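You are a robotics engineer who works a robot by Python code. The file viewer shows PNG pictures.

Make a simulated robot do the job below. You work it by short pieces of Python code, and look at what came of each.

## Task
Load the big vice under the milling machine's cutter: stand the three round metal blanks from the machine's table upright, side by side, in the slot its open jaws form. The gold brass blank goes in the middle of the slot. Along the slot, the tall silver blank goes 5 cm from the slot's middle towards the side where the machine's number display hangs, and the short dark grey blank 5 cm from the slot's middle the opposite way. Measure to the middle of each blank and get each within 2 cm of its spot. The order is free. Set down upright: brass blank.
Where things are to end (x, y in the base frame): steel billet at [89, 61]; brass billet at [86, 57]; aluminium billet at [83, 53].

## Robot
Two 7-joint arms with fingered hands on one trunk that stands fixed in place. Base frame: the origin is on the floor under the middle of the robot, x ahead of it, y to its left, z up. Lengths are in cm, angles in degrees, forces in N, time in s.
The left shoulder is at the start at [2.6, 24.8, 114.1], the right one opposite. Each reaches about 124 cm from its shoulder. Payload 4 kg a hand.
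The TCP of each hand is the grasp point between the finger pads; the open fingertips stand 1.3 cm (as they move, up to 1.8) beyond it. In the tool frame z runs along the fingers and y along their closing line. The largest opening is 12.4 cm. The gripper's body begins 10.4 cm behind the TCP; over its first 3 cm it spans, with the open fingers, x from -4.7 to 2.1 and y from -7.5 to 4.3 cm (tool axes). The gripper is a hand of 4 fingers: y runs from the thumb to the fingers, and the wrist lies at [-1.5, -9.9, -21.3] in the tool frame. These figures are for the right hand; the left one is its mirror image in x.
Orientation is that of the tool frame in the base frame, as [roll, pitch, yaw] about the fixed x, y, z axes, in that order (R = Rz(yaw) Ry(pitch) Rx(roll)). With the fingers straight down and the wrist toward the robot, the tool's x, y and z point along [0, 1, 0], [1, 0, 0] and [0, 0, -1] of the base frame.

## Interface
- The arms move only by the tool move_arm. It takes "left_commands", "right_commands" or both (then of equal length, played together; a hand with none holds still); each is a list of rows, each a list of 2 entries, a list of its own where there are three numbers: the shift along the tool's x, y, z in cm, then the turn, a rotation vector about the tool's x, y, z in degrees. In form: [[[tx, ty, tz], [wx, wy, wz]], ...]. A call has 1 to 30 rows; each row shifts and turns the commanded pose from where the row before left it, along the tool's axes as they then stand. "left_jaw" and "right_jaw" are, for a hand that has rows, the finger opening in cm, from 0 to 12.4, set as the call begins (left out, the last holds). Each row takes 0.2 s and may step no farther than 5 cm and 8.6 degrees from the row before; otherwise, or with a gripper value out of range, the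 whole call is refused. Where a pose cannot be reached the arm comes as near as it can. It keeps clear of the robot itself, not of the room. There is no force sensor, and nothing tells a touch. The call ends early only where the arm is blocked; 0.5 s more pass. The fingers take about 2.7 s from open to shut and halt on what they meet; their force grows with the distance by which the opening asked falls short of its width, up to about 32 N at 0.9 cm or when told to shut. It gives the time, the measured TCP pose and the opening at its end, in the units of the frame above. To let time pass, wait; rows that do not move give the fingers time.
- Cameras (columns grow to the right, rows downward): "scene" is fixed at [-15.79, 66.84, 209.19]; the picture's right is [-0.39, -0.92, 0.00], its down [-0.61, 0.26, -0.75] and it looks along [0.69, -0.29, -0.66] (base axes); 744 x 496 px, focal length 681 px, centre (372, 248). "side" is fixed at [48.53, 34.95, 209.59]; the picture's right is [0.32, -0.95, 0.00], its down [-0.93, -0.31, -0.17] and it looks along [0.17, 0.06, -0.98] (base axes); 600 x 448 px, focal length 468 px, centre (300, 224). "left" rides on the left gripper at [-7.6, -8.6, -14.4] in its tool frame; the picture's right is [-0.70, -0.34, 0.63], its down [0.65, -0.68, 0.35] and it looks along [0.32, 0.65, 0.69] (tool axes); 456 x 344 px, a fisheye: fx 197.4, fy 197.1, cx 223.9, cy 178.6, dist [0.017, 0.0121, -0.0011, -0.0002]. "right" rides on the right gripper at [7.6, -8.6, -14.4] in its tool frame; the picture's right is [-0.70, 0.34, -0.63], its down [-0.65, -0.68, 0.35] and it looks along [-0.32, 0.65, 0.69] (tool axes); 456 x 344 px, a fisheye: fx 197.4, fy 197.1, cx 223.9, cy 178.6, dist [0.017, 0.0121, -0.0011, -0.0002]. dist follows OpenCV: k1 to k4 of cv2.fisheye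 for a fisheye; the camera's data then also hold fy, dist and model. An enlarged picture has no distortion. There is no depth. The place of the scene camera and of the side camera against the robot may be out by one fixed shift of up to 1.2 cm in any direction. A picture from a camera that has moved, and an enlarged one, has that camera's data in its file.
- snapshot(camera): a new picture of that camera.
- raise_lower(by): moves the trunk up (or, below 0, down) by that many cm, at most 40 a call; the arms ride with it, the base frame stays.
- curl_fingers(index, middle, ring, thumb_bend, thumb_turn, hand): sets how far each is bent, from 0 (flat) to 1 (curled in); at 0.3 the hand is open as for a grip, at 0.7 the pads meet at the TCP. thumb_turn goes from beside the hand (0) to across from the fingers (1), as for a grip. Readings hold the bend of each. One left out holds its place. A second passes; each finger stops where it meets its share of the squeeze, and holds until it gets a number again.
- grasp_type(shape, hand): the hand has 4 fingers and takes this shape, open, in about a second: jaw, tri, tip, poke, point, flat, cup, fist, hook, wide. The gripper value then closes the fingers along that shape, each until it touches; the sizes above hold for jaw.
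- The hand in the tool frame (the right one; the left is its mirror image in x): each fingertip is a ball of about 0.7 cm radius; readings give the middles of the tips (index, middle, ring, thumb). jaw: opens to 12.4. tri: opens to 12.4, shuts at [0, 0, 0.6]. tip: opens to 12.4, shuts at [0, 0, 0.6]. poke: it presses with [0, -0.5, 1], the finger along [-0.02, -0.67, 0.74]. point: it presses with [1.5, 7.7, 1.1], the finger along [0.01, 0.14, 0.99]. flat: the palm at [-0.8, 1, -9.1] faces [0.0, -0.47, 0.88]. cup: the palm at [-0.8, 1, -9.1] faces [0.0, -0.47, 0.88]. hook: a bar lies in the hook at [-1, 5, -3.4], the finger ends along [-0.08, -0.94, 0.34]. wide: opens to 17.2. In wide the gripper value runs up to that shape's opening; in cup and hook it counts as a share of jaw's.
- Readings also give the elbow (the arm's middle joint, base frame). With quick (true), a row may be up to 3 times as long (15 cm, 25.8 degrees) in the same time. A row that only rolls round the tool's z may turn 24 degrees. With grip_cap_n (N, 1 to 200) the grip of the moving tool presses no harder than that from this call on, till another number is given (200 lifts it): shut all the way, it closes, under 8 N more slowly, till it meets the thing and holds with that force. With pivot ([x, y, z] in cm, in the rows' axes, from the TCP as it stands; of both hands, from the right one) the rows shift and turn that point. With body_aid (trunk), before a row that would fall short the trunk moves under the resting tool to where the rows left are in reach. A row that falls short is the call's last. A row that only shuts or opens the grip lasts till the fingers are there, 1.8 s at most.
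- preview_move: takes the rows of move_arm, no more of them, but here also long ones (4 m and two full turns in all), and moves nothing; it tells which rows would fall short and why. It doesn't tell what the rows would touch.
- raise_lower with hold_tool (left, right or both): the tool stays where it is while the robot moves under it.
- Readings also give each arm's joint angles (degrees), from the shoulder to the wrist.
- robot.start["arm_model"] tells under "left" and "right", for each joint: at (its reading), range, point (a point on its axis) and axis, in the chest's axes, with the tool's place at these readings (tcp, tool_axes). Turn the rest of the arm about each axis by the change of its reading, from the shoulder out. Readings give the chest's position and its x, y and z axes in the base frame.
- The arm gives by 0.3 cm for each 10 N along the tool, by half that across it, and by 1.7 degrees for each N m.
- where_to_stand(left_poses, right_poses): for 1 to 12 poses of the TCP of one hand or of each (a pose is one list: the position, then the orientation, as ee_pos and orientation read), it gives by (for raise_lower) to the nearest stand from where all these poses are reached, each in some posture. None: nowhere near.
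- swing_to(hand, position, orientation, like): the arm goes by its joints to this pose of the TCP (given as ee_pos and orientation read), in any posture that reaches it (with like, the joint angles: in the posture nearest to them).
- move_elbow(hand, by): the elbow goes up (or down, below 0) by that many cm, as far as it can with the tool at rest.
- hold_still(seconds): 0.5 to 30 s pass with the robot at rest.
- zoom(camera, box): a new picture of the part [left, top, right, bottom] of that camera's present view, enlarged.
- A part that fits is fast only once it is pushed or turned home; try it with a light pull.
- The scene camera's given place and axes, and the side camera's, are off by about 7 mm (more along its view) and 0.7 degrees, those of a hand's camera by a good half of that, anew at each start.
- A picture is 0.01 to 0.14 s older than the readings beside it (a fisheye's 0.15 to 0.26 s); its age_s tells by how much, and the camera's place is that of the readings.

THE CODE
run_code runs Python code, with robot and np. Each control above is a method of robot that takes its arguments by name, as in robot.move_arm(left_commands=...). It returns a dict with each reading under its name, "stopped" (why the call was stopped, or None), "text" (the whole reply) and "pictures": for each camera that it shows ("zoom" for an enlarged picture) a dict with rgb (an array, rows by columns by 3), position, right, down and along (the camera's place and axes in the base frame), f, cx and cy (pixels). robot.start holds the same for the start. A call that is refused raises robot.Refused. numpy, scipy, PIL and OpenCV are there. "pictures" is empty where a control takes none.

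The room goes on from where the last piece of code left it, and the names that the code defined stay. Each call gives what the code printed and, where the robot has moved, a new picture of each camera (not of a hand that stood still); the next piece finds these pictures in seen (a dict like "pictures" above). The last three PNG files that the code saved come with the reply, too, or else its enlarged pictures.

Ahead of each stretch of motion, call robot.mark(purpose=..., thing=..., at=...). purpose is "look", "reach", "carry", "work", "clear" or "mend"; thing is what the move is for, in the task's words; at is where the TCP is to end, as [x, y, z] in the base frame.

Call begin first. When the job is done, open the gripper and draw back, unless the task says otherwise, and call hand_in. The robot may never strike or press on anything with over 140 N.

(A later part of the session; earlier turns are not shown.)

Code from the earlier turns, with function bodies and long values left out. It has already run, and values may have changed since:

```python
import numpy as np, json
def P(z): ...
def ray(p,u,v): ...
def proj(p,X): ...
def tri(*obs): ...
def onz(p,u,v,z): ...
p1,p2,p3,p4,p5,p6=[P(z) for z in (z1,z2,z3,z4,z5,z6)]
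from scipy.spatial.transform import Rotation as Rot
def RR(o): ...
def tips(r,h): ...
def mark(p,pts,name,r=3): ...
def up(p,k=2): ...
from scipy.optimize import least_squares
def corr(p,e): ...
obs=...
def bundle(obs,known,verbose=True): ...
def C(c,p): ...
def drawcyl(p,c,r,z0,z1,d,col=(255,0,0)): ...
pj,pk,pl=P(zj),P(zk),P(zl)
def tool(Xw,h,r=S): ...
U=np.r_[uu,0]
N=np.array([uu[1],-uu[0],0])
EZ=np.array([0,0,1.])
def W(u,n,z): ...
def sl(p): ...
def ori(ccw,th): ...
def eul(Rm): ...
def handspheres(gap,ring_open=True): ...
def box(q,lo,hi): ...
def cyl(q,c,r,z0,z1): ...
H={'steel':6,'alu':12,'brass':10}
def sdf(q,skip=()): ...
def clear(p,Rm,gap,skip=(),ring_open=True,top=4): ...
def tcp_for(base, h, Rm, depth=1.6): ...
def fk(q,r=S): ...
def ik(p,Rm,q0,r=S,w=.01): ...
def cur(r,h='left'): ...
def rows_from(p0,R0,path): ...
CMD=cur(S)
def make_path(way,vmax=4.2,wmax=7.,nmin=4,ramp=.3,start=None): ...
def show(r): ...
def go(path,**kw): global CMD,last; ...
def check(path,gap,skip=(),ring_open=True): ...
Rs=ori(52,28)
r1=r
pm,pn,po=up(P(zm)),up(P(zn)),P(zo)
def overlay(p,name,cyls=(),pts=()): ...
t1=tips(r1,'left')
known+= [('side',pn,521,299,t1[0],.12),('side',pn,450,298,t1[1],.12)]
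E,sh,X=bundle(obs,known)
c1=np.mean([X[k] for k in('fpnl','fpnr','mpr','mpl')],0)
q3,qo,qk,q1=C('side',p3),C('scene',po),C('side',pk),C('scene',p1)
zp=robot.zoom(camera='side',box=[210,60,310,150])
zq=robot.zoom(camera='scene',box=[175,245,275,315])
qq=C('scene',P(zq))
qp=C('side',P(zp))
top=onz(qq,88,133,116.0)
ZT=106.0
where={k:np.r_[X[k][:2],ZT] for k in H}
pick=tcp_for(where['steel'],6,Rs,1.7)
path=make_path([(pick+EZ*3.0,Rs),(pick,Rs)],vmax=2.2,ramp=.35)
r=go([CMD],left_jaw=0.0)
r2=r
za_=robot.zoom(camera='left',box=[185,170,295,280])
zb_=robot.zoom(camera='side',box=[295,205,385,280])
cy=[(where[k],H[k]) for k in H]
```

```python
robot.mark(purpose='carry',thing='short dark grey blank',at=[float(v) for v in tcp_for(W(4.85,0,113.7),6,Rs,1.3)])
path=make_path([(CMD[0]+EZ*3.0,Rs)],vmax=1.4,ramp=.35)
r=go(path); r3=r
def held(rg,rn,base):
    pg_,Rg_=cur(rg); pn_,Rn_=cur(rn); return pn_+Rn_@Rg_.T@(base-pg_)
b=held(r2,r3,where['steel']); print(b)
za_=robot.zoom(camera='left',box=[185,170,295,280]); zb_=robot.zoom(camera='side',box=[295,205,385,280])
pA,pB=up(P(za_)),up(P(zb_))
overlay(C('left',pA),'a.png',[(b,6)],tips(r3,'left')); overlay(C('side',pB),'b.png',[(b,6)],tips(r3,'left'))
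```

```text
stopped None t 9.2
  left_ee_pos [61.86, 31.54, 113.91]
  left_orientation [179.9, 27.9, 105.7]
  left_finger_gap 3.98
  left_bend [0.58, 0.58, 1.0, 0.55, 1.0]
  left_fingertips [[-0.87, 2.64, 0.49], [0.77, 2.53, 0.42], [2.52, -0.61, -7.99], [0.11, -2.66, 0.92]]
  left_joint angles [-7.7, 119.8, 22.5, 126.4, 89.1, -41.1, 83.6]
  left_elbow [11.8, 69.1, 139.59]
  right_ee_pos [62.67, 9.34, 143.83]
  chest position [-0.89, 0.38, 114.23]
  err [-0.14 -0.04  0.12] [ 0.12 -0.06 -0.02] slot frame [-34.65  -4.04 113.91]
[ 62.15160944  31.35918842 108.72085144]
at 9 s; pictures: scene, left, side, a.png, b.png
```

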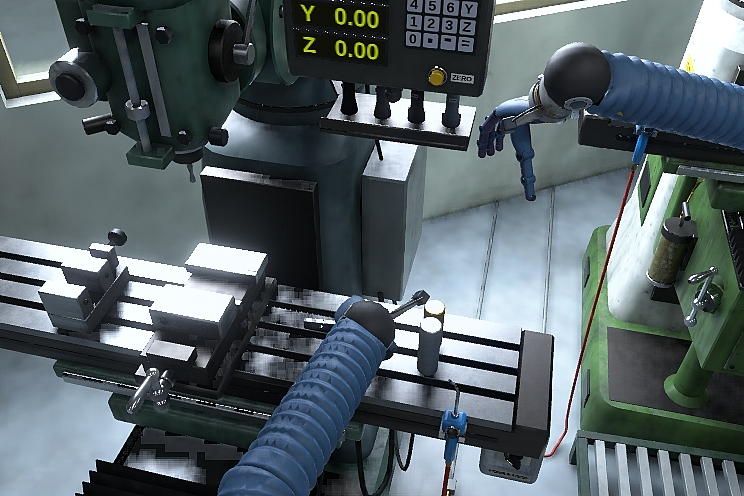

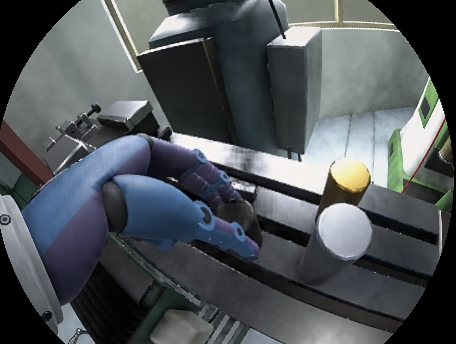

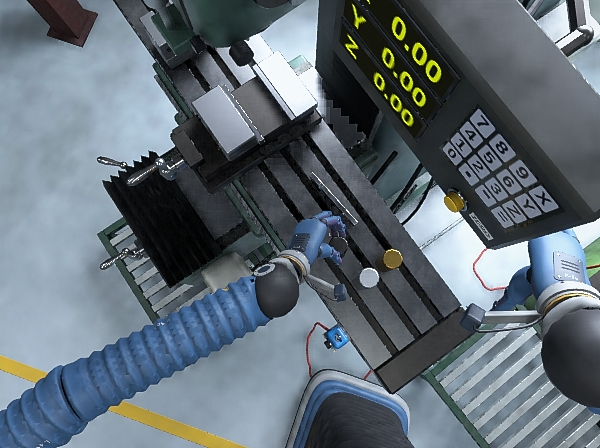

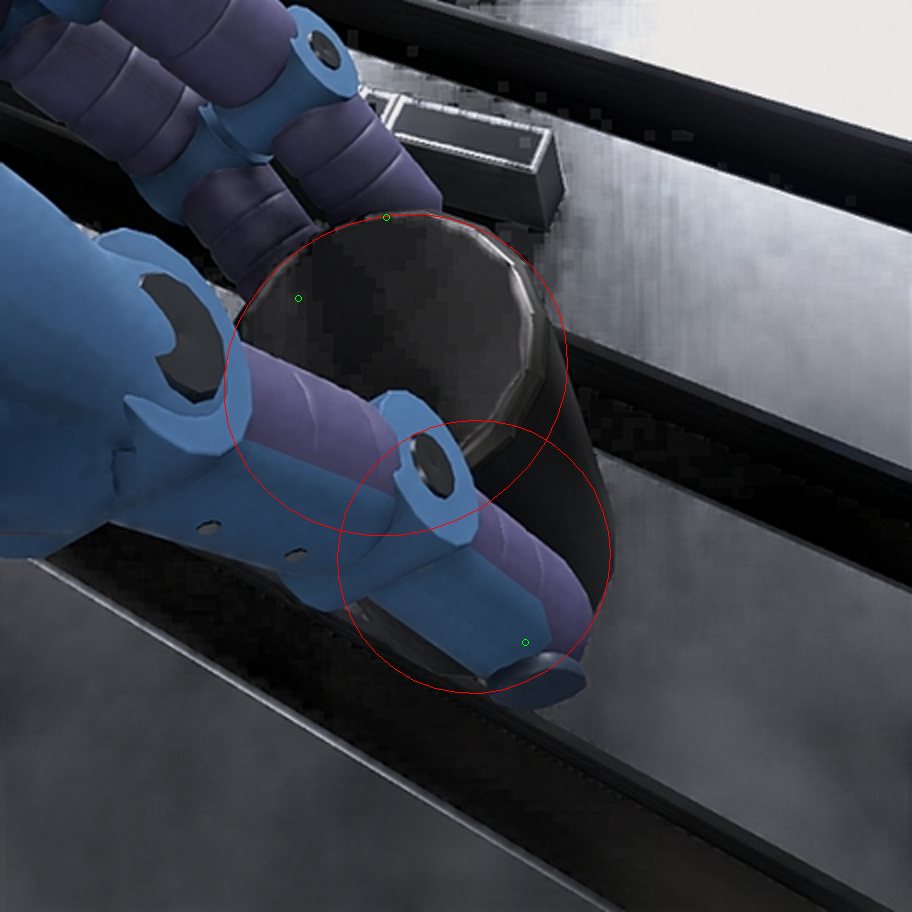

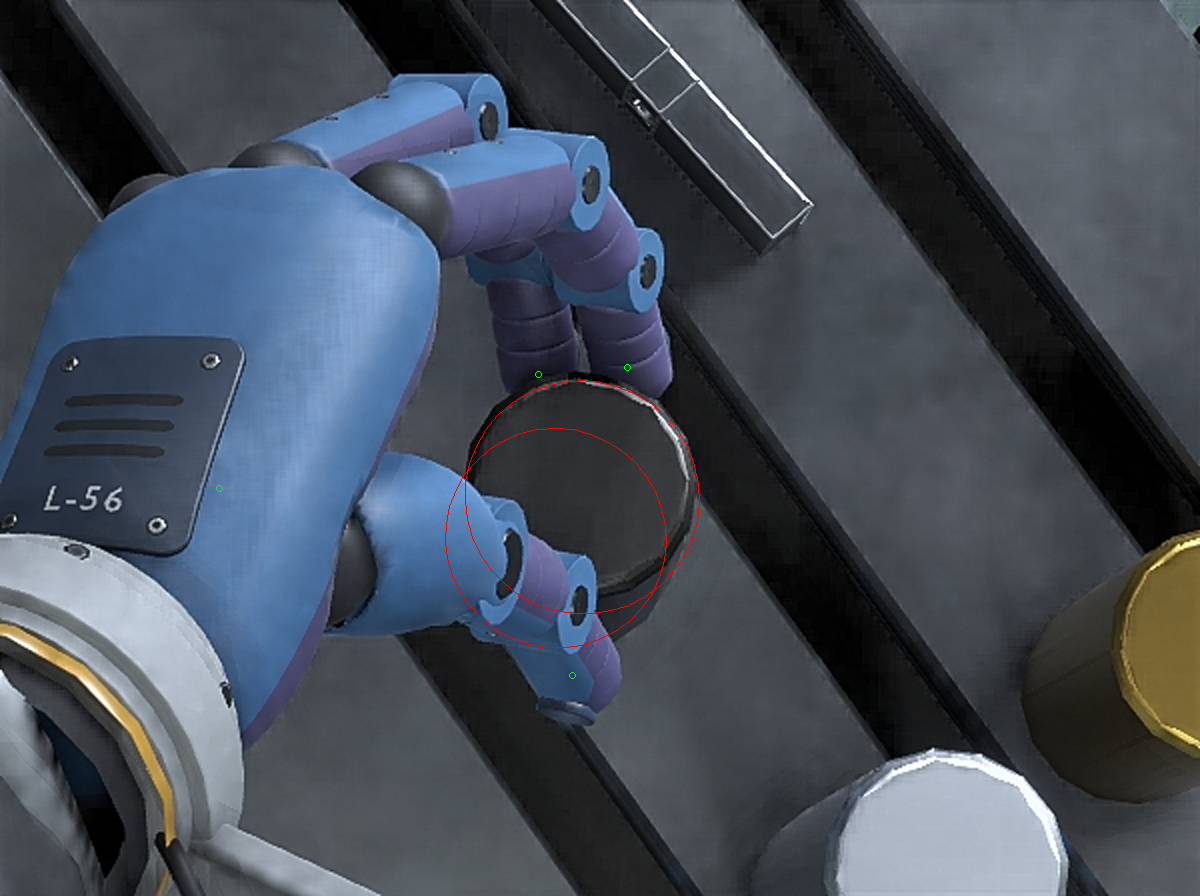

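```python
ZB=113.7
def box_update(): pass
Rg=ori(60,28)
pg_,Rg_=cur(r2); off_steel=Rg_.T@(where['steel']-pg_)   # blank's foot in the tool frame
goal={'steel':W(4.85,0.1,ZB),'alu':W(-4.85,0.1,ZB),'brass':W(0,0.1,ZB)}
place=goal['steel']-Rg@off_steel; print(place,sl(place))
hover=place+EZ*1.6
path=make_path([(W(-33,-3.5,122.5),Rs),(W(-14,0,124),ori(56,28)),(np.r_[place[:2],123.8],Rg),(hover,Rg)],vmax=3.6,ramp=.25)
check(path,4,['steel'],ring_open=False); print(clear(place,Rg,6.5,['steel'],False))
for p,Rm in path: print(sl(p+Rm@off_steel).round(1),end=' ')
print(robot.preview_move(left_commands=rows_from(*CMD,path+[(place,Rg)]))['text'])
```

```text
[ 88.23733556  61.10267769 118.88905002] [  4.78747347  -0.23888345 118.88905002]
17 rows [(2.4, 'mjaw', 'thumb', 16), (3.2, 'mplate', 'ring', 16), (3.3, 'stop', 'wrist', 12), (3.6, 'fixed', 'middle', 16), (3.9, 'cutter', 'cam', 14)]
[(1.1, 'mjaw', 'thumb'), (1.8, 'mplate', 'thumb'), (2.0, 'fixed', 'index'), (3.8, 'bed', 'middle')]
[-34.5  -3.6 108.8] [-34.3  -3.5 109.7] [-33.5  -3.4 111.9] [-31.7  -3.  114.6] [-28.9  -2.4 116.7] [-25.5  -1.8 117.8] [-22.   -1.1 118.2] [-18.4  -0.6 118.4] [-14.9  -0.2 118.6] [-1.130e+01  1.000e-01  1.187e+02] [ -7.7   0.2 118.7] [ -4.1   0.2 118.7] [ -0.5   0.2 118.5] [2.700e+00 1.000e-01 1.177e+02] [4.500e+00 1.000e-01 1.164e+02] [4.800e+00 1.000e-01 1.155e+02] [4.800e+00 1.000e-01 1.153e+02] every row is in reach
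left fingertips at the last pose, as now bent (base frame): [[90.9, 61.1, 119.2], [90.2, 62.5, 118.4], [85.1, 66.3, 125.1], [85.8, 59.6, 118.4]]
at 9 s; pictures: scene, side
```

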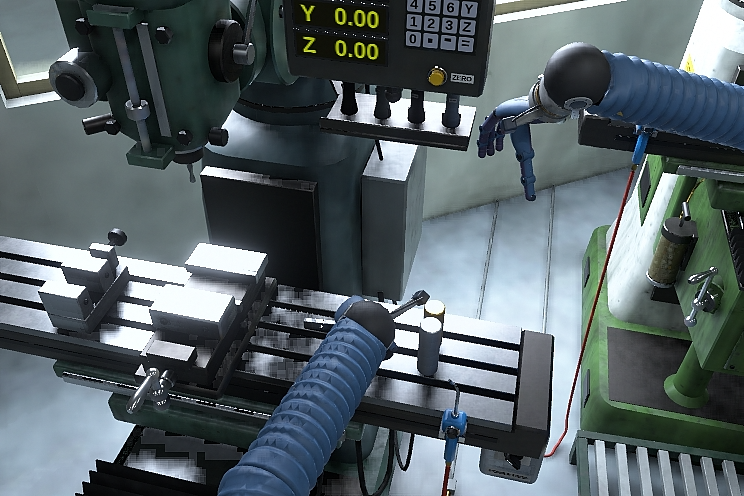

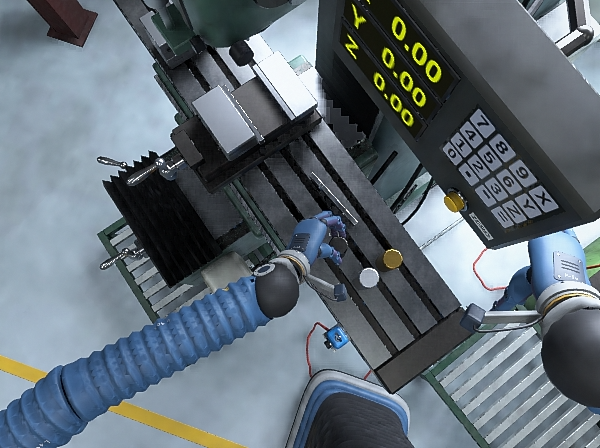

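```python
robot.mark(purpose='carry',thing='short dark grey blank',at=[float(v) for v in place])
r=go(path); r4=r
b=held(r2,r4,where['steel']); print(b,sl(b))
za_=robot.zoom(camera='left',box=[170,160,340,330]); zb_=robot.zoom(camera='side',box=[200,50,320,160]); zc_=robot.zoom(camera='scene',box=[140,190,290,340])
pA,pB,pC=up(P(za_)),up(P(zb_)),P(zc_)
vp=[X[k] for k in('fpnl','fpnr','mpr','mpl','fjfl','fjfr','mjlf','mjrf','mjrn')]
overlay(C('left',pA),'a.png',[(b,6)],vp); overlay(C('side',pB),'b.png',[(b,6)],tips(r4,'left')); overlay(C('scene',pC),'c.png',[(b,6)],tips(r4,'left'))
```

```text
stopped None t 13.7
  left_ee_pos [88.14, 61.03, 120.83]
  left_orientation [179.7, 28.1, 113.5]
  left_finger_gap 3.59
  left_bend [0.57, 0.58, 1.0, 0.57, 1.0]
  left_fingertips [[-1.03, 2.6, 0.59], [0.91, 2.54, 0.56], [2.52, -0.61, -7.99], [-0.07, -2.62, 0.74]]
  left_joint angles [-36.3, 125.4, 38.5, 69.2, 122.2, -46.8, 33.8]
  left_elbow [25.61, 66.1, 136.31]
  right_ee_pos [62.62, 9.35, 143.85]
  chest position [-0.81, 0.53, 113.99]
  err [-0.1  -0.07  0.34] [ 0.01 -0.28 -0.12] slot frame [  4.67  -0.27 120.83]
[ 88.47557317  60.8807368  115.64250515] [4.74929013e+00 8.44692181e-02 1.15642505e+02]
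at 14 s; pictures: scene, left, side, a.png, b.png, c.png
```

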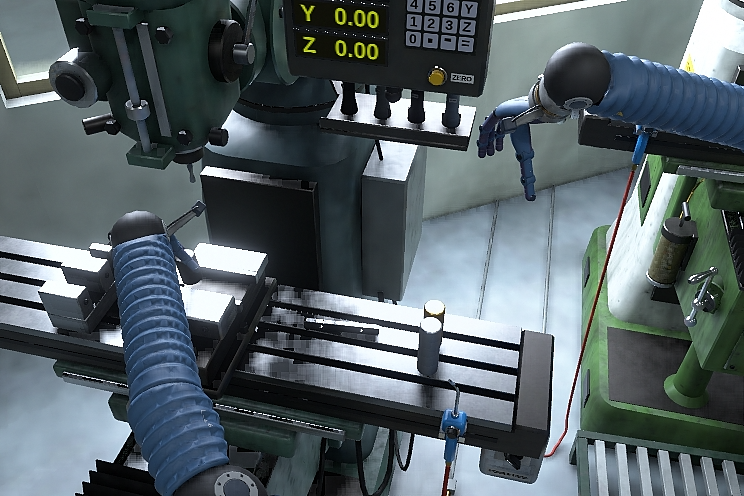

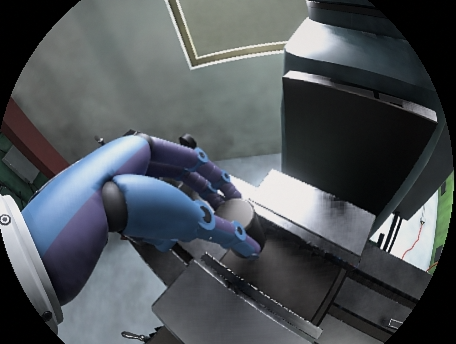

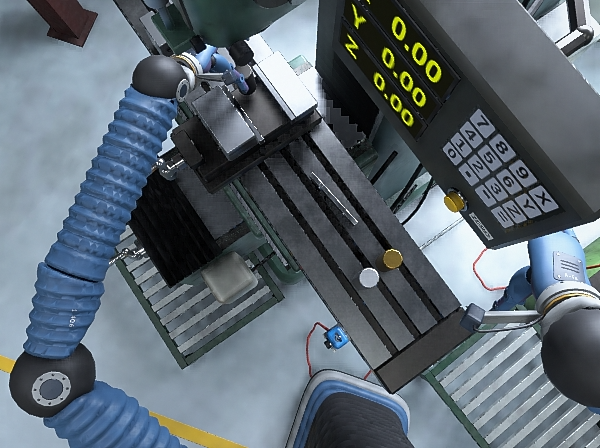

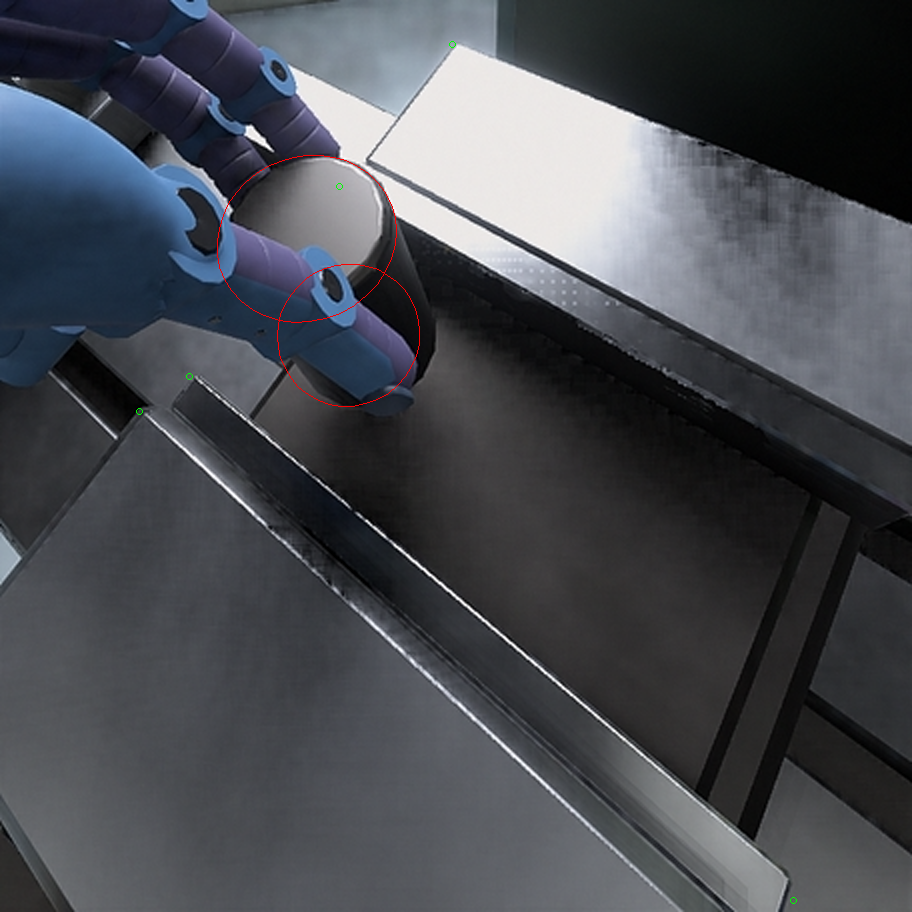

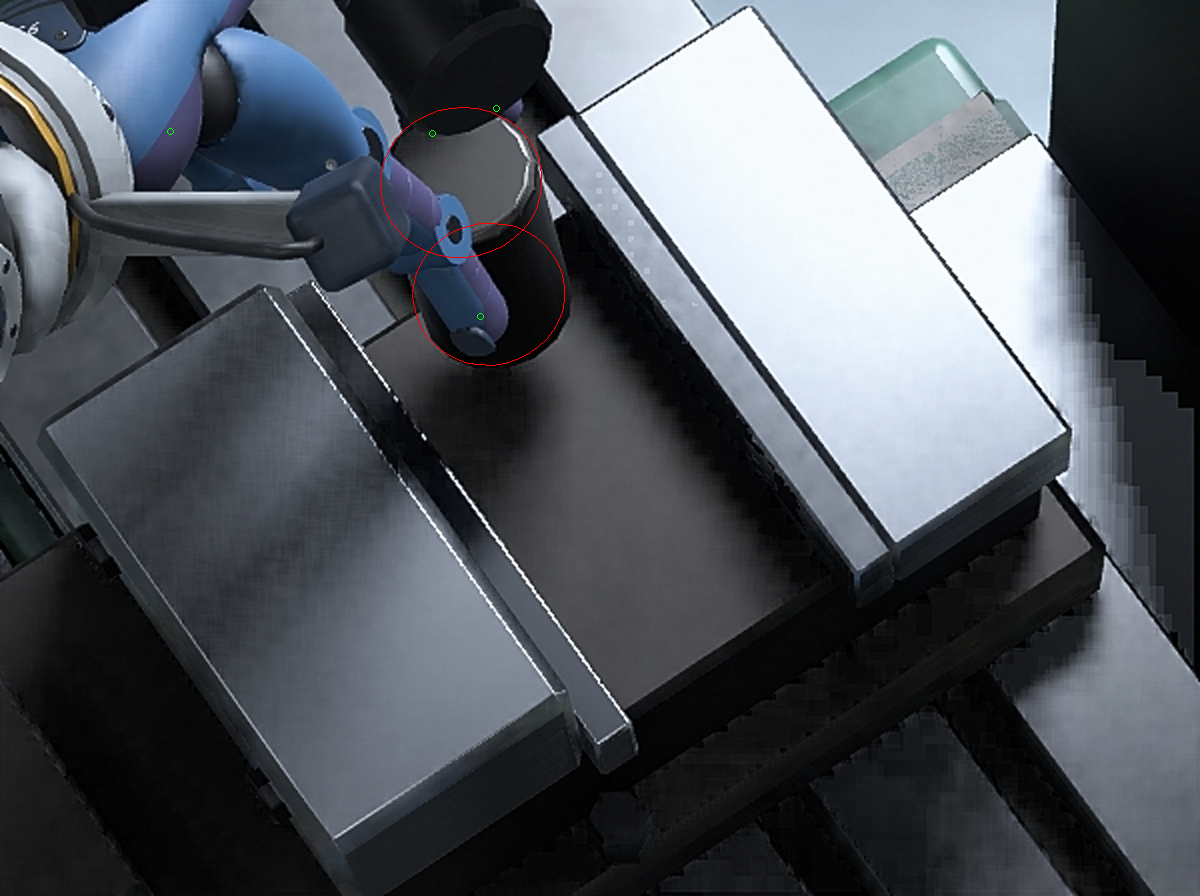

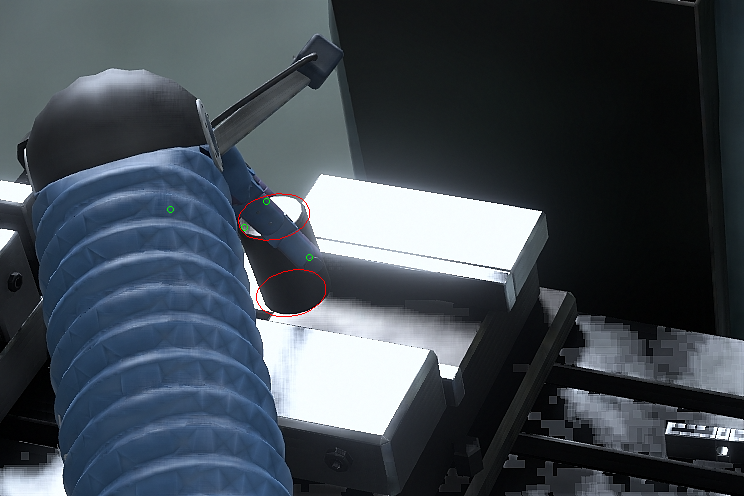

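```python
obs['fjfl'].append(('left',pA,456,44)); obs['mpl'].append(('left',pA,195,377)); obs['mjlf'].append(('left',pA,144,412)); obs['mpr'].append(('left',pA,790,880))
obs['fjnl']=[('left',pA,370,160),('side',pB,582,112),('scene',P(zq),112,105)]
E,sh,X=bundle(obs,known)
c1=np.mean([X[k] for k in('fpnl','fpnr','mpr','mpl')],0);print('slot',c1,sl(c1))
qA,qB,qC,qq=C('left',pA),C('side',pB),C('scene',pC),C('scene',P(zq))
for z in (113.2,113.5,113.8,114.1):
    print(z,'L',[sl(onz(*a,z))[0].round(2) for a in((qA,286,362),(qA,252,415),(qB,415,313),(qB,364,347),(qq,139,201),(qq,80,297))],
      'R',[sl(onz(*a,z))[0].round(2) for a in((qA,812,495),(qA,697,790),(qA,823,502),(qA,708,800),(qB,830,582),(qB,630,708),(qq,552,276),(qq,484,393))])
def fitcyl(pts,b0,h,R0=1.97,ch=.2,fixR=True):
    # pts: (cam,u,v,kind) kind 's' silhouette, 'r' inner rim of the top
    rays=[(ray(p,u,v),k) for p,u,v,k in pts]
    def f(x):
        b=x[:3]; a=np.array([x[3],x[4],1.]);a/=np.linalg.norm(a); res=[]
        for (o,d),k in rays:
            if k=='r':
                t=((b+a*h-o)@a)/(d@a); res.append(np.linalg.norm(o+t*d-b-a*h)-(R0-ch))
            else:
                t0=(b+a*h/2-o)@d; Q=o+np.outer(np.linspace(t0-9,t0+9,721),d)-b; zz=Q@a; rr=np.linalg.norm(Q-np.outer(zz,a),axis=1)
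                dz=np.abs(zz-h/2)-h/2; res.append(np.max([rr-R0,dz,(rr-R0+dz+ch)/2**.5],0).min())
        return np.r_[np.array(res)/.05,(x[:3]-b0)/1.0,x[3:]/.3]
    s=least_squares(f,np.r_[b0,0,0],diff_step=None,x_scale=[1,1,1,.2,.2],jac='3-point')
    x=s.x; a=np.array([x[3],x[4],1.]);a/=np.linalg.norm(a)
    print('foot',x[:3].round(2),sl(x[:3]).round(2),'tilt toward u,n',np.degrees([a@U,a@N]).round(1),'res',(s.fun[:len(rays)]*.05).round(2))
    return x[:3],a
pts=[(qA,u,v,'s') for u,v in((320,155),(280,163),(240,193),(365,168),(392,207),(415,265),(434,320),(432,362),(305,385),(335,403))]+[(qA,u,v,'r') for u,v in((355,170),(380,205),(378,240),(355,268))]
pts+=[(qB,u,v,'s') for u,v in((538,160),(553,225),(568,290),(560,335),(530,360),(490,367),(450,357),(425,325),(515,125))]+[(qB,u,v,'r') for u,v in((530,165),(522,200),(495,222),(512,128))]
pts+=[(qC,u,v,'s') for u,v in((255,275),(262,300),(290,316),(318,309),(285,196))]
foot,axis=fitcyl(pts,b,6)
```

```text
cost 18.24809277150836 shift [ 0.2  -0.06 -0.32]
scene [-0.01 -0.06  2.36  0.62  0.04 -0.63]
side [-0.08  0.09  0.03 -0.29 -0.11 -0.44]
left [ 0.06 -0.03  0.92  0.13  0.1   0.23]
right [-0.18  0.05  0.17 -0.26 -0.02 -0.49]
steel [ 62.04  31.32 112.  ] [0.15 0.09 0.31]
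alu [ 57.81  23.93 118.06] [0.14 0.11 0.32]
brass [ 63.12  20.41 116.14] [0.17 0.12 0.32]
fjfl [ 98.27  56.97 115.92] [0.29 0.11 0.35]
fjfr [ 89.63  45.15 115.92] [0.28 0.13 0.35]
mjlf [ 85.64  65.46 118.37] [0.17 0.15 0.32]
mjrf [ 77.74  54.63 118.44] [0.22 0.13 0.33]
mjrn [ 72.33  58.66 118.53] [0.21 0.13 0.31]
mjln [ 80.26  69.39 118.31] [0.26 0.2  0.38]
cutter [ 86.33  57.09 139.07] [0.32 0.16 0.25]
fpnl [ 92.84  60.91 116.09] [0.34 0.15 0.42]
fpnr [ 84.1   48.92 116.05] [0.25 0.14 0.37]
mpr [ 78.45  53.17 115.78] [0.15 0.12 0.29]
mpl [ 87.23  65.17 115.87] [0.24 0.24 0.57]
bedl [ 92.11  60.14 113.69] [0.37 0.17 0.5 ]
fjnl [ 93.99  60.14 115.79] [0.27 0.12 0.38]
slot [ 85.65574953  57.03974966 115.94844778] [-1.56413990e-02  8.05820070e-02  1.15948448e+02]
113.2 L [np.float64(6.61), np.float64(6.48), np.float64(6.51), np.float64(6.48), np.float64(6.56), np.float64(6.48)] R [np.float64(-6.2), np.float64(-6.22), np.float64(-6.44), np.float64(-6.44), np.float64(-6.16), np.float64(-6.03), np.float64(-5.94), np.float64(-5.82)]
113.5 L [np.float64(6.49), np.float64(6.37), np.float64(6.36), np.float64(6.33), np.float64(6.38), np.float64(6.29)] R [np.float64(-6.15), np.float64(-6.17), np.float64(-6.38), np.float64(-6.39), np.float64(-6.27), np.float64(-6.14), np.float64(-6.09), np.float64(-5.97)]
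113.8 L [np.float64(6.38), np.float64(6.26), np.float64(6.22), np.float64(6.19), np.float64(6.2), np.float64(6.11)] R [np.float64(-6.1), np.float64(-6.11), np.float64(-6.33), np.float64(-6.33), np.float64(-6.37), np.float64(-6.24), np.float64(-6.24), np.float64(-6.12)]
114.1 L [np.float64(6.26), np.float64(6.15), np.float64(6.08), np.float64(6.05), np.float64(6.01), np.float64(5.92)] R [np.float64(-6.05), np.float64(-6.06), np.float64(-6.28), np.float64(-6.28), np.float64(-6.48), np.float64(-6.35), np.float64(-6.38), np.float64(-6.27)]
foot [ 88.19  60.45 115.6 ] [4.230e+00 1.100e-01 1.156e+02] tilt toward u,n [7.4 1.8] res [ 0.05  0.08  0.08  0.03  0.01  0.07  0.06  0.05  0.02 -0.08 -0.03 -0.01
  0.04 -0.02 -0.03 -0.05 -0.06 -0.   -0.01 -0.06 -0.02 -0.01 -0.05 -0.03
  0.04 -0.   -0.05 -0.05  0.06  0.05  0.17  0.05]
at 14 s; pictures: none, as the robot has not moved
```

```python
ZB=113.6
c0=np.array([85.65,57.05,0.])
goal={'steel':W(4.8,0.0,ZB),'alu':W(-4.8,0.0,ZB),'brass':W(0,0.0,ZB)}
def setdown_pose(r,foot,axis,target):
    p,Rm=cur(r); w=np.cross(axis,EZ); Rc=Rot.from_rotvec(w/np.linalg.norm(w)*np.arcsin(np.linalg.norm(w))).as_matrix()
    pn=target+Rc@(p-foot); Rn=Rc@Rm
    # allow for the standing difference between command and reading
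    return pn-(p-CMD[0]), Rn@Rm.T@CMD[1], (pn,Rn)
pc_,Rc_,(pn,Rn)=setdown_pose(r4,foot,axis,goal['steel']-EZ*0.12)
print(pn,eul(Rn),clear(pn,Rn,4,['steel'],False),clear(pn,Rn,6.5,['steel'],False))
path=make_path([(pc_+EZ*1.0,Rc_),(pc_,Rc_)],vmax=.7,wmax=2.5,ramp=.35)
check(path,4,['steel'],False)
robot.mark(purpose='carry',thing='short dark grey blank',at=[float(v) for v in pn])
r=go(path); r5=r
za_=robot.zoom(camera='left',box=[170,160,340,330]); zb_=robot.zoom(camera='side',box=[200,50,320,160]); zc_=robot.zoom(camera='scene',box=[160,230,250,310])
pA,pB,pC=up(P(za_)),up(P(zb_)),P(zc_)
cy=[(goal['steel'],6)]
overlay(C('left',pA),'a.png',cy,vp); overlay(C('side',pB),'b.png',cy,tips(r5,'left')); overlay(C('scene',pC),'c.png',cy,tips(r5,'left'))
```

```text
[ 87.91109596  61.05383505 118.7096717 ] [171.63459915  25.67020376 109.84718486] [(0.8, 'mjaw', 'thumb'), (1.5, 'mplate', 'thumb'), (2.5, 'fixed', 'index'), (3.4, 'bed', 'thumb')] [(0.4, 'mjaw', 'thumb'), (1.0, 'mplate', 'thumb'), (2.3, 'fixed', 'index'), (3.3, 'bed', 'thumb')]
6 rows [(0.6, 'mjaw', 'thumb', 5), (1.4, 'mplate', 'thumb', 4), (2.2, 'fixed', 'index', 5), (3.1, 'bed', 'thumb', 5), (4.3, 'cutter', 'cam', 0)]
stopped None t 15.3
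  left_ee_pos [87.91, 61.0, 118.9]
  left_orientation [172.0, 25.6, 110.1]
  left_finger_gap 3.68
  left_bend [0.57, 0.58, 1.0, 0.56, 1.0]
  left_fingertips [[-1.03, 2.6, 0.59], [0.91, 2.54, 0.56], [2.52, -0.61, -7.99], [-0.07, -2.62, 0.74]]
  left_joint angles [-33.2, 123.5, 34.3, 76.0, 113.7, -38.2, 38.2]
  left_elbow [23.58, 67.03, 136.3]
  right_ee_pos [62.64, 9.34, 143.84]
  chest position [-0.81, 0.53, 113.99]
  err [-0.1  -0.13  0.53] [-0.02  0.06 -0.05] slot frame [  4.52  -0.51 118.9 ]
at 15 s; pictures: scene, left, side, a.png, b.png, c.png
```

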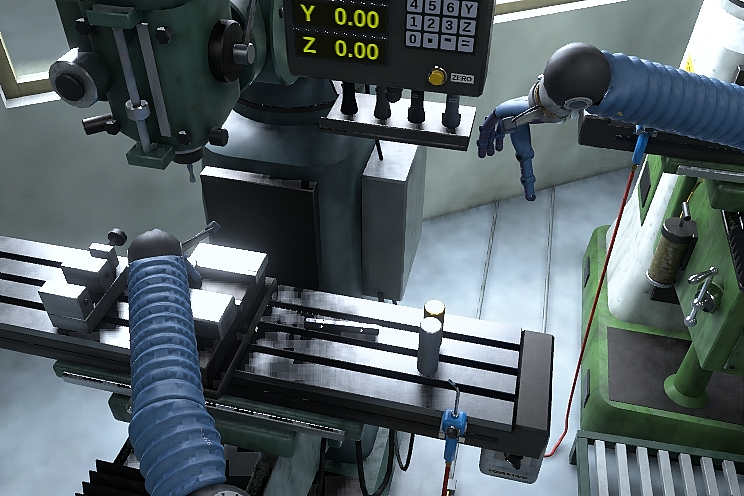

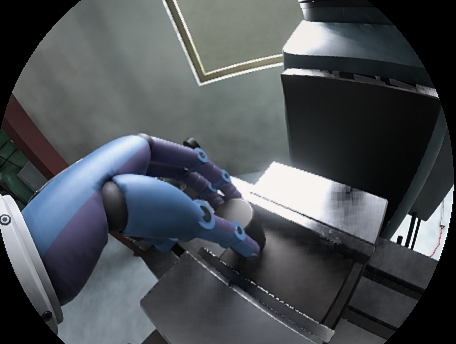

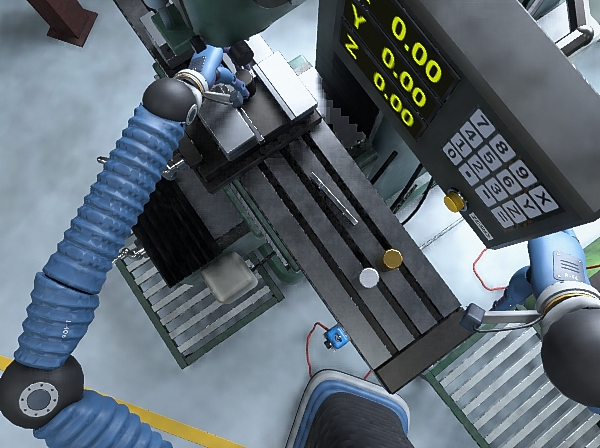

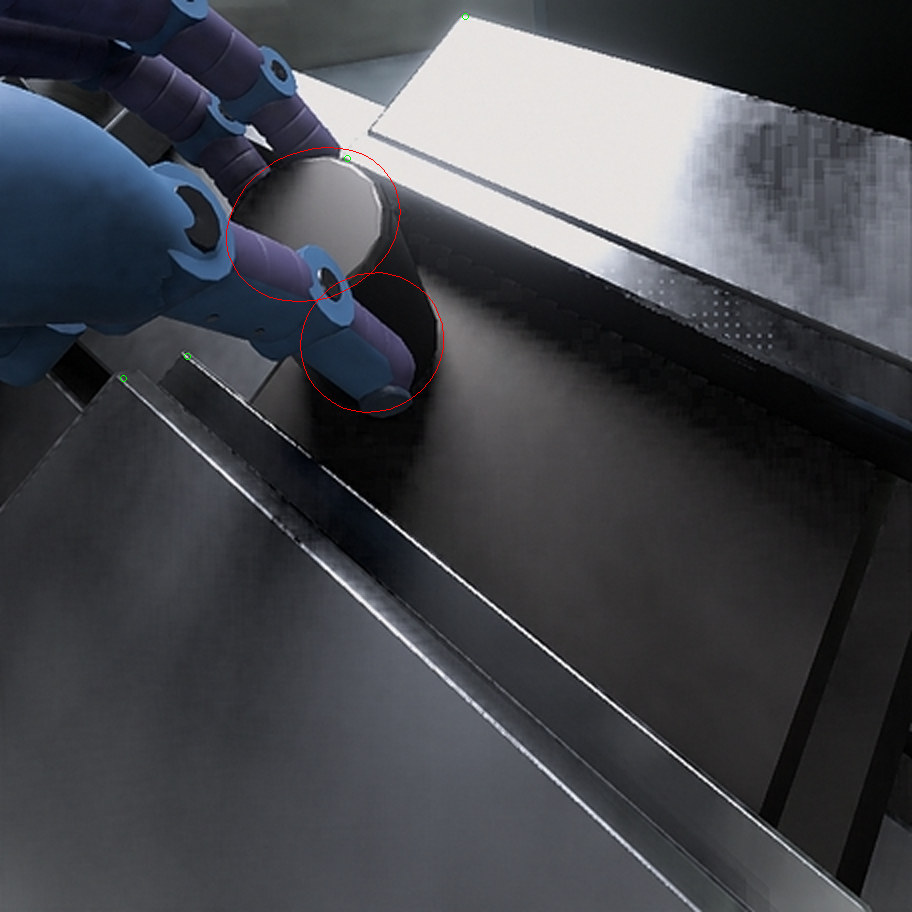

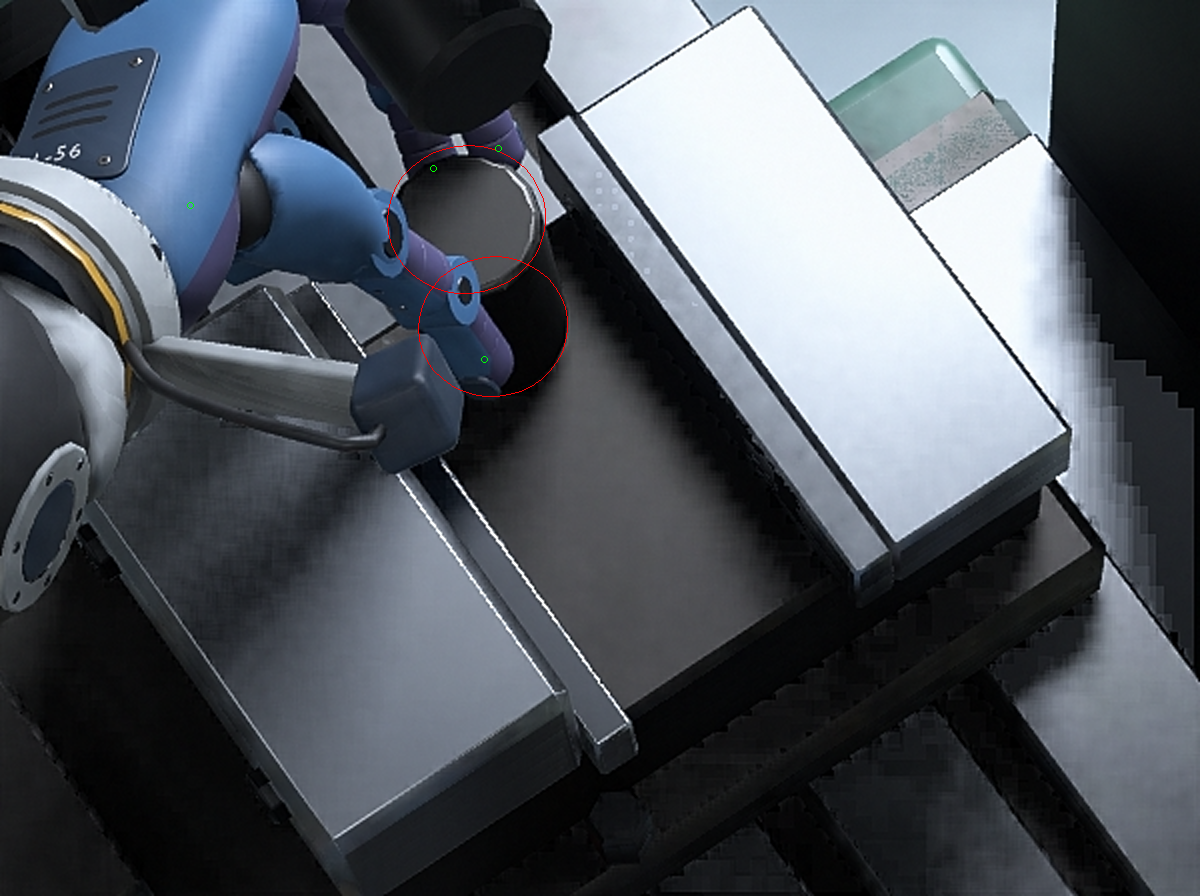

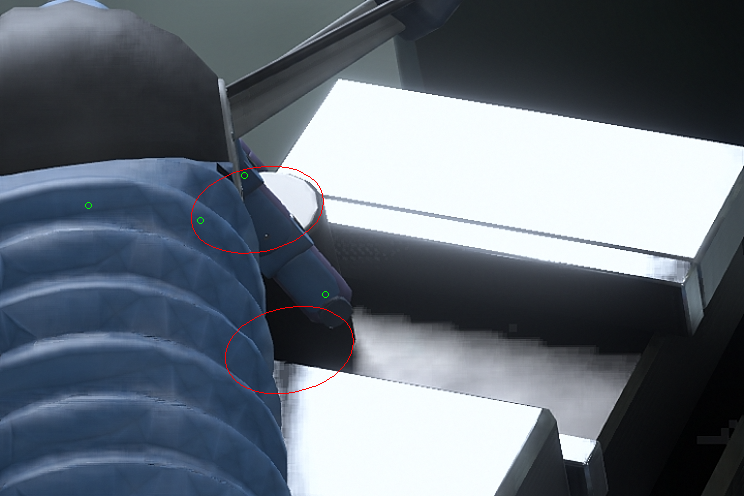

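```python
_hs=handspheres
def handspheres(gap,ring_open=False):
    out=[h for h in _hs(gap,True) if h[0]!='ring']
    pts=[(3.3,4.1,-9.1),(3.1,3.6,-4.6),(2.8,.8,-4.6),(2.5,-1,-6.7)]
    for i in range(3):
        for t in np.linspace(0,1,4): out.append(('ring',np.array(pts[i])*(1-t)+np.array(pts[i+1])*t,1.1))
    return out
where['steel']=goal['steel'].copy()
for k in('alu','brass'): where[k]=np.r_[X[k][:2],106.05]
TH=44
Ra=ori(68,TH)
bias=np.array([-0.18,0.04,0.33])
pickA=tcp_for(where['alu'],12,Ra,2.4)
pa_=pickA-bias
path1=make_path([(CMD[0]+np.array([0,0,6.2]),CMD[1]),(W(-12,-3,125),ori(62,36)),(pa_+EZ*9+np.array([-.5,1,0]),Ra),(pa_+EZ*5,Ra),(pa_,Ra)],vmax=4.4,ramp=.22)
check(path1,7,['steel','alu']); check(path1,7,[])
for p,Rm in path1: print(sl(p).round(1),clear(p,Rm,7,top=2))
print(robot.preview_move(left_commands=rows_from(*CMD,path1))['text'])
```

```text
18 rows [(0.3, 'mjaw', 'thumb', 0), (0.9, 'mplate', 'thumb', 0), (2.2, 'fixed', 'index', 0), (2.6, 'brass', 'index', 16), (3.2, 'bed', 'thumb', 0)]
18 rows [(0.3, 'mjaw', 'thumb', 0), (0.9, 'mplate', 'thumb', 0), (1.1, 'alu', 'thumb', 15), (1.1, 'steel', 'index', 0), (2.2, 'fixed', 'index', 0)]
[  4.7  -0.5 118.6] [(0.3, 'mjaw', 'thumb'), (0.9, 'mplate', 'thumb')]
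[  4.5  -0.5 119.9] [(1.1, 'mjaw', 'thumb'), (1.1, 'steel', 'middle')]
[  3.3  -0.7 122.5] [(1.8, 'steel', 'middle'), (2.7, 'mjaw', 'thumb')]
[ -0.2  -1.2 124.3] [(3.5, 'steel', 'middle'), (4.3, 'mjaw', 'thumb')]
[ -4.3  -1.8 124.8] [(4.8, 'mjaw', 'thumb'), (4.8, 'steel', 'middle')]
[ -8.4  -2.3 124.9] [(5.9, 'mjaw', 'middle'), (6.6, 'cutter', 'index')]
[-12.6  -2.7 124.9] [(5.8, 'mjaw', 'middle'), (7.4, 'mplate', 'middle')]
[-16.8  -3.  124.9] [(7.5, 'mjaw', 'middle'), (8.8, 'mplate', 'middle')]
[-20.9  -3.3 124.9] [(10.1, 'mjaw', 'middle'), (11.3, 'mplate', 'middle')]
[-25.1  -3.5 124.9] [(13.1, 'alu', 'thumb'), (13.2, 'mjaw', 'middle')]
[-29.3  -3.6 124.8] [(9.6, 'alu', 'thumb'), (13.0, 'brass', 'thumb')]
[-33.4  -3.7 124.7] [(6.7, 'alu', 'thumb'), (10.9, 'brass', 'thumb')]
[-37.6  -3.8 124.4] [(5.2, 'alu', 'thumb'), (9.6, 'brass', 'thumb')]
[-41.7  -3.7 123.6] [(4.5, 'alu', 'thumb'), (8.0, 'brass', 'middle')]
[-42.9  -3.2 120.1] [(1.9, 'alu', 'thumb'), (4.8, 'brass', 'index')]
[-42.9  -3.1 117.3] [(1.1, 'alu', 'thumb'), (2.9, 'brass', 'index')]
[-43.   -3.1 115.9] [(1.1, 'alu', 'thumb'), (2.6, 'brass', 'index')]
[-43.   -3.1 115.7] [(1.1, 'alu', 'thumb'), (2.6, 'brass', 'index')]
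every row is in reach
left fingertips at the last pose, as now bent (base frame): [[60.5, 24.6, 116.3], [59.7, 25.7, 114.9], [53.3, 30.1, 120.0], [55.8, 22.3, 115.4]]
at 15 s; pictures: scene, side
```

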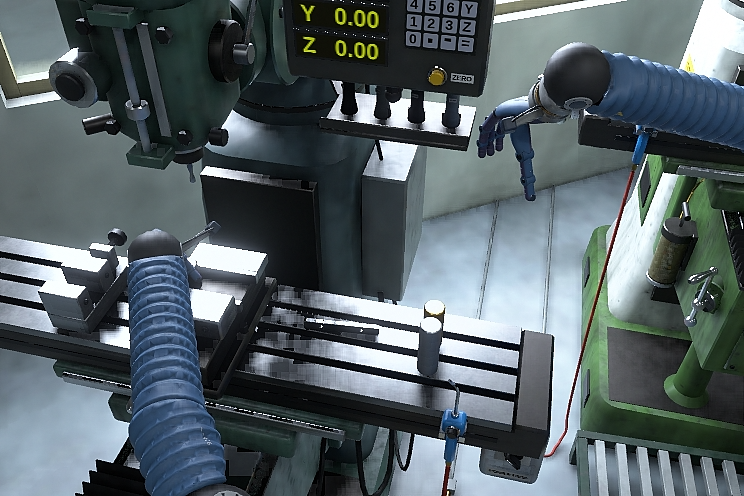

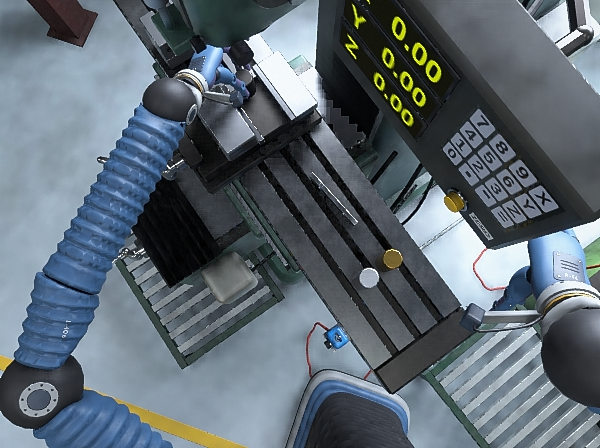

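```python
upp=CMD[0]+np.array([0,0,4.6])
robot.mark(purpose='clear',thing='short dark grey blank',at=[float(v) for v in upp])
r=go([CMD],left_jaw=6.2)
r=go(make_path([(upp,CMD[1])],vmax=2.0,ramp=.35))
assert not r['stopped']
path1=make_path([(W(-6,-2,125.3),ori(62,34)),(pa_+EZ*9+np.array([-.5,1,0]),Ra),(pa_+EZ*5,Ra),(pa_,Ra)],vmax=4.5,ramp=.22)
check(path1,7.6,[])
robot.mark(purpose='reach',thing='tall silver blank',at=[float(v) for v in pickA])
r=go(path1,left_jaw=7.6); r6=r
print(pickA)
za_=robot.zoom(camera='left',box=[170,150,320,300]); zb_=robot.zoom(camera='side',box=[320,230,420,320]); zc_=robot.zoom(camera='side',box=[200,50,320,160])
pA,pB,pC=up(P(za_)),up(P(zb_)),P(zc_)
cy=[(where[k],H[k]) for k in H]
overlay(C('left',pA),'a.png',cy[1:],tips(r,'left')); overlay(C('side',pB),'b.png',cy,tips(r,'left')); overlay(C('side',pC),'c.png',cy)
```

```text
stopped None t 16.9
  left_ee_pos [87.88, 60.99, 118.9]
  left_orientation [172.0, 25.6, 110.1]
  left_finger_gap 6.25
  left_bend [0.5, 0.5, 0.95, 0.5, 1.0]
  left_fingertips [[-0.86, 3.79, 0.49], [0.81, 3.83, 0.55], [2.4, -0.94, -6.76], [0.04, -3.88, 0.57]]
  left_joint angles [-33.3, 123.5, 34.4, 75.9, 113.8, -38.1, 38.1]
  left_elbow [23.44, 67.0, 136.24]
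  right_ee_pos [62.56, 9.44, 143.62]
  chest position [-0.69, 0.34, 114.05]
  err [-0.13 -0.14  0.53] [-0.02  0.06 -0.05] slot frame [  4.5   -0.53 118.9 ]
stopped None t 18.7
  left_ee_pos [87.93, 61.14, 123.43]
  left_orientation [172.0, 25.6, 110.1]
  left_finger_gap 6.2
  left_bend [0.5, 0.5, 0.95, 0.5, 1.0]
  left_fingertips [[-0.86, 3.79, 0.49], [0.81, 3.83, 0.55], [2.34, -1.11, -6.73], [0.04, -3.88, 0.57]]
  left_joint angles [-32.4, 125.0, 36.4, 72.8, 115.9, -42.0, 36.2]
  left_elbow [24.1, 66.43, 137.43]
  right_ee_pos [62.55, 9.43, 143.64]
  chest position [-0.69, 0.34, 114.05]
  err [-0.08  0.01  0.46] [-0.02  0.06 -0.05] slot frame [  4.65  -0.58 123.43]
16 rows [(1.3, 'alu', 'thumb', 13), (2.7, 'brass', 'index', 14), (2.7, 'steel', 'middle', 1), (3.1, 'mjaw', 'thumb', 0), (4.7, 'stop', 'wrist', 2)]
stopped None t 22.5
  left_ee_pos [57.66, 24.21, 116.01]
  left_orientation [179.9, 44.0, 121.8]
  left_finger_gap 7.57
  left_bend [0.45, 0.46, 0.95, 0.45, 1.0]
  left_fingertips [[-0.9, 4.47, 0.56], [0.76, 4.57, 0.55], [2.34, -1.11, -6.73], [-0.05, -4.6, 0.46]]
  left_joint angles [-3.8, 122.9, 22.5, 139.1, 64.9, -42.3, 133.2]
  left_elbow [10.24, 67.68, 142.86]
  right_ee_pos [62.6, 9.43, 143.58]
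  chest position [-0.93, 0.31, 114.18]
  err [-0.13 -0.01  0.29] [ 0.04 -0.06  0.11] slot frame [-43.03  -3.16 116.01]
[ 57.60805973  24.25884313 116.04563689]
at 23 s; pictures: scene, left, side, a.png, b.png, c.png
```

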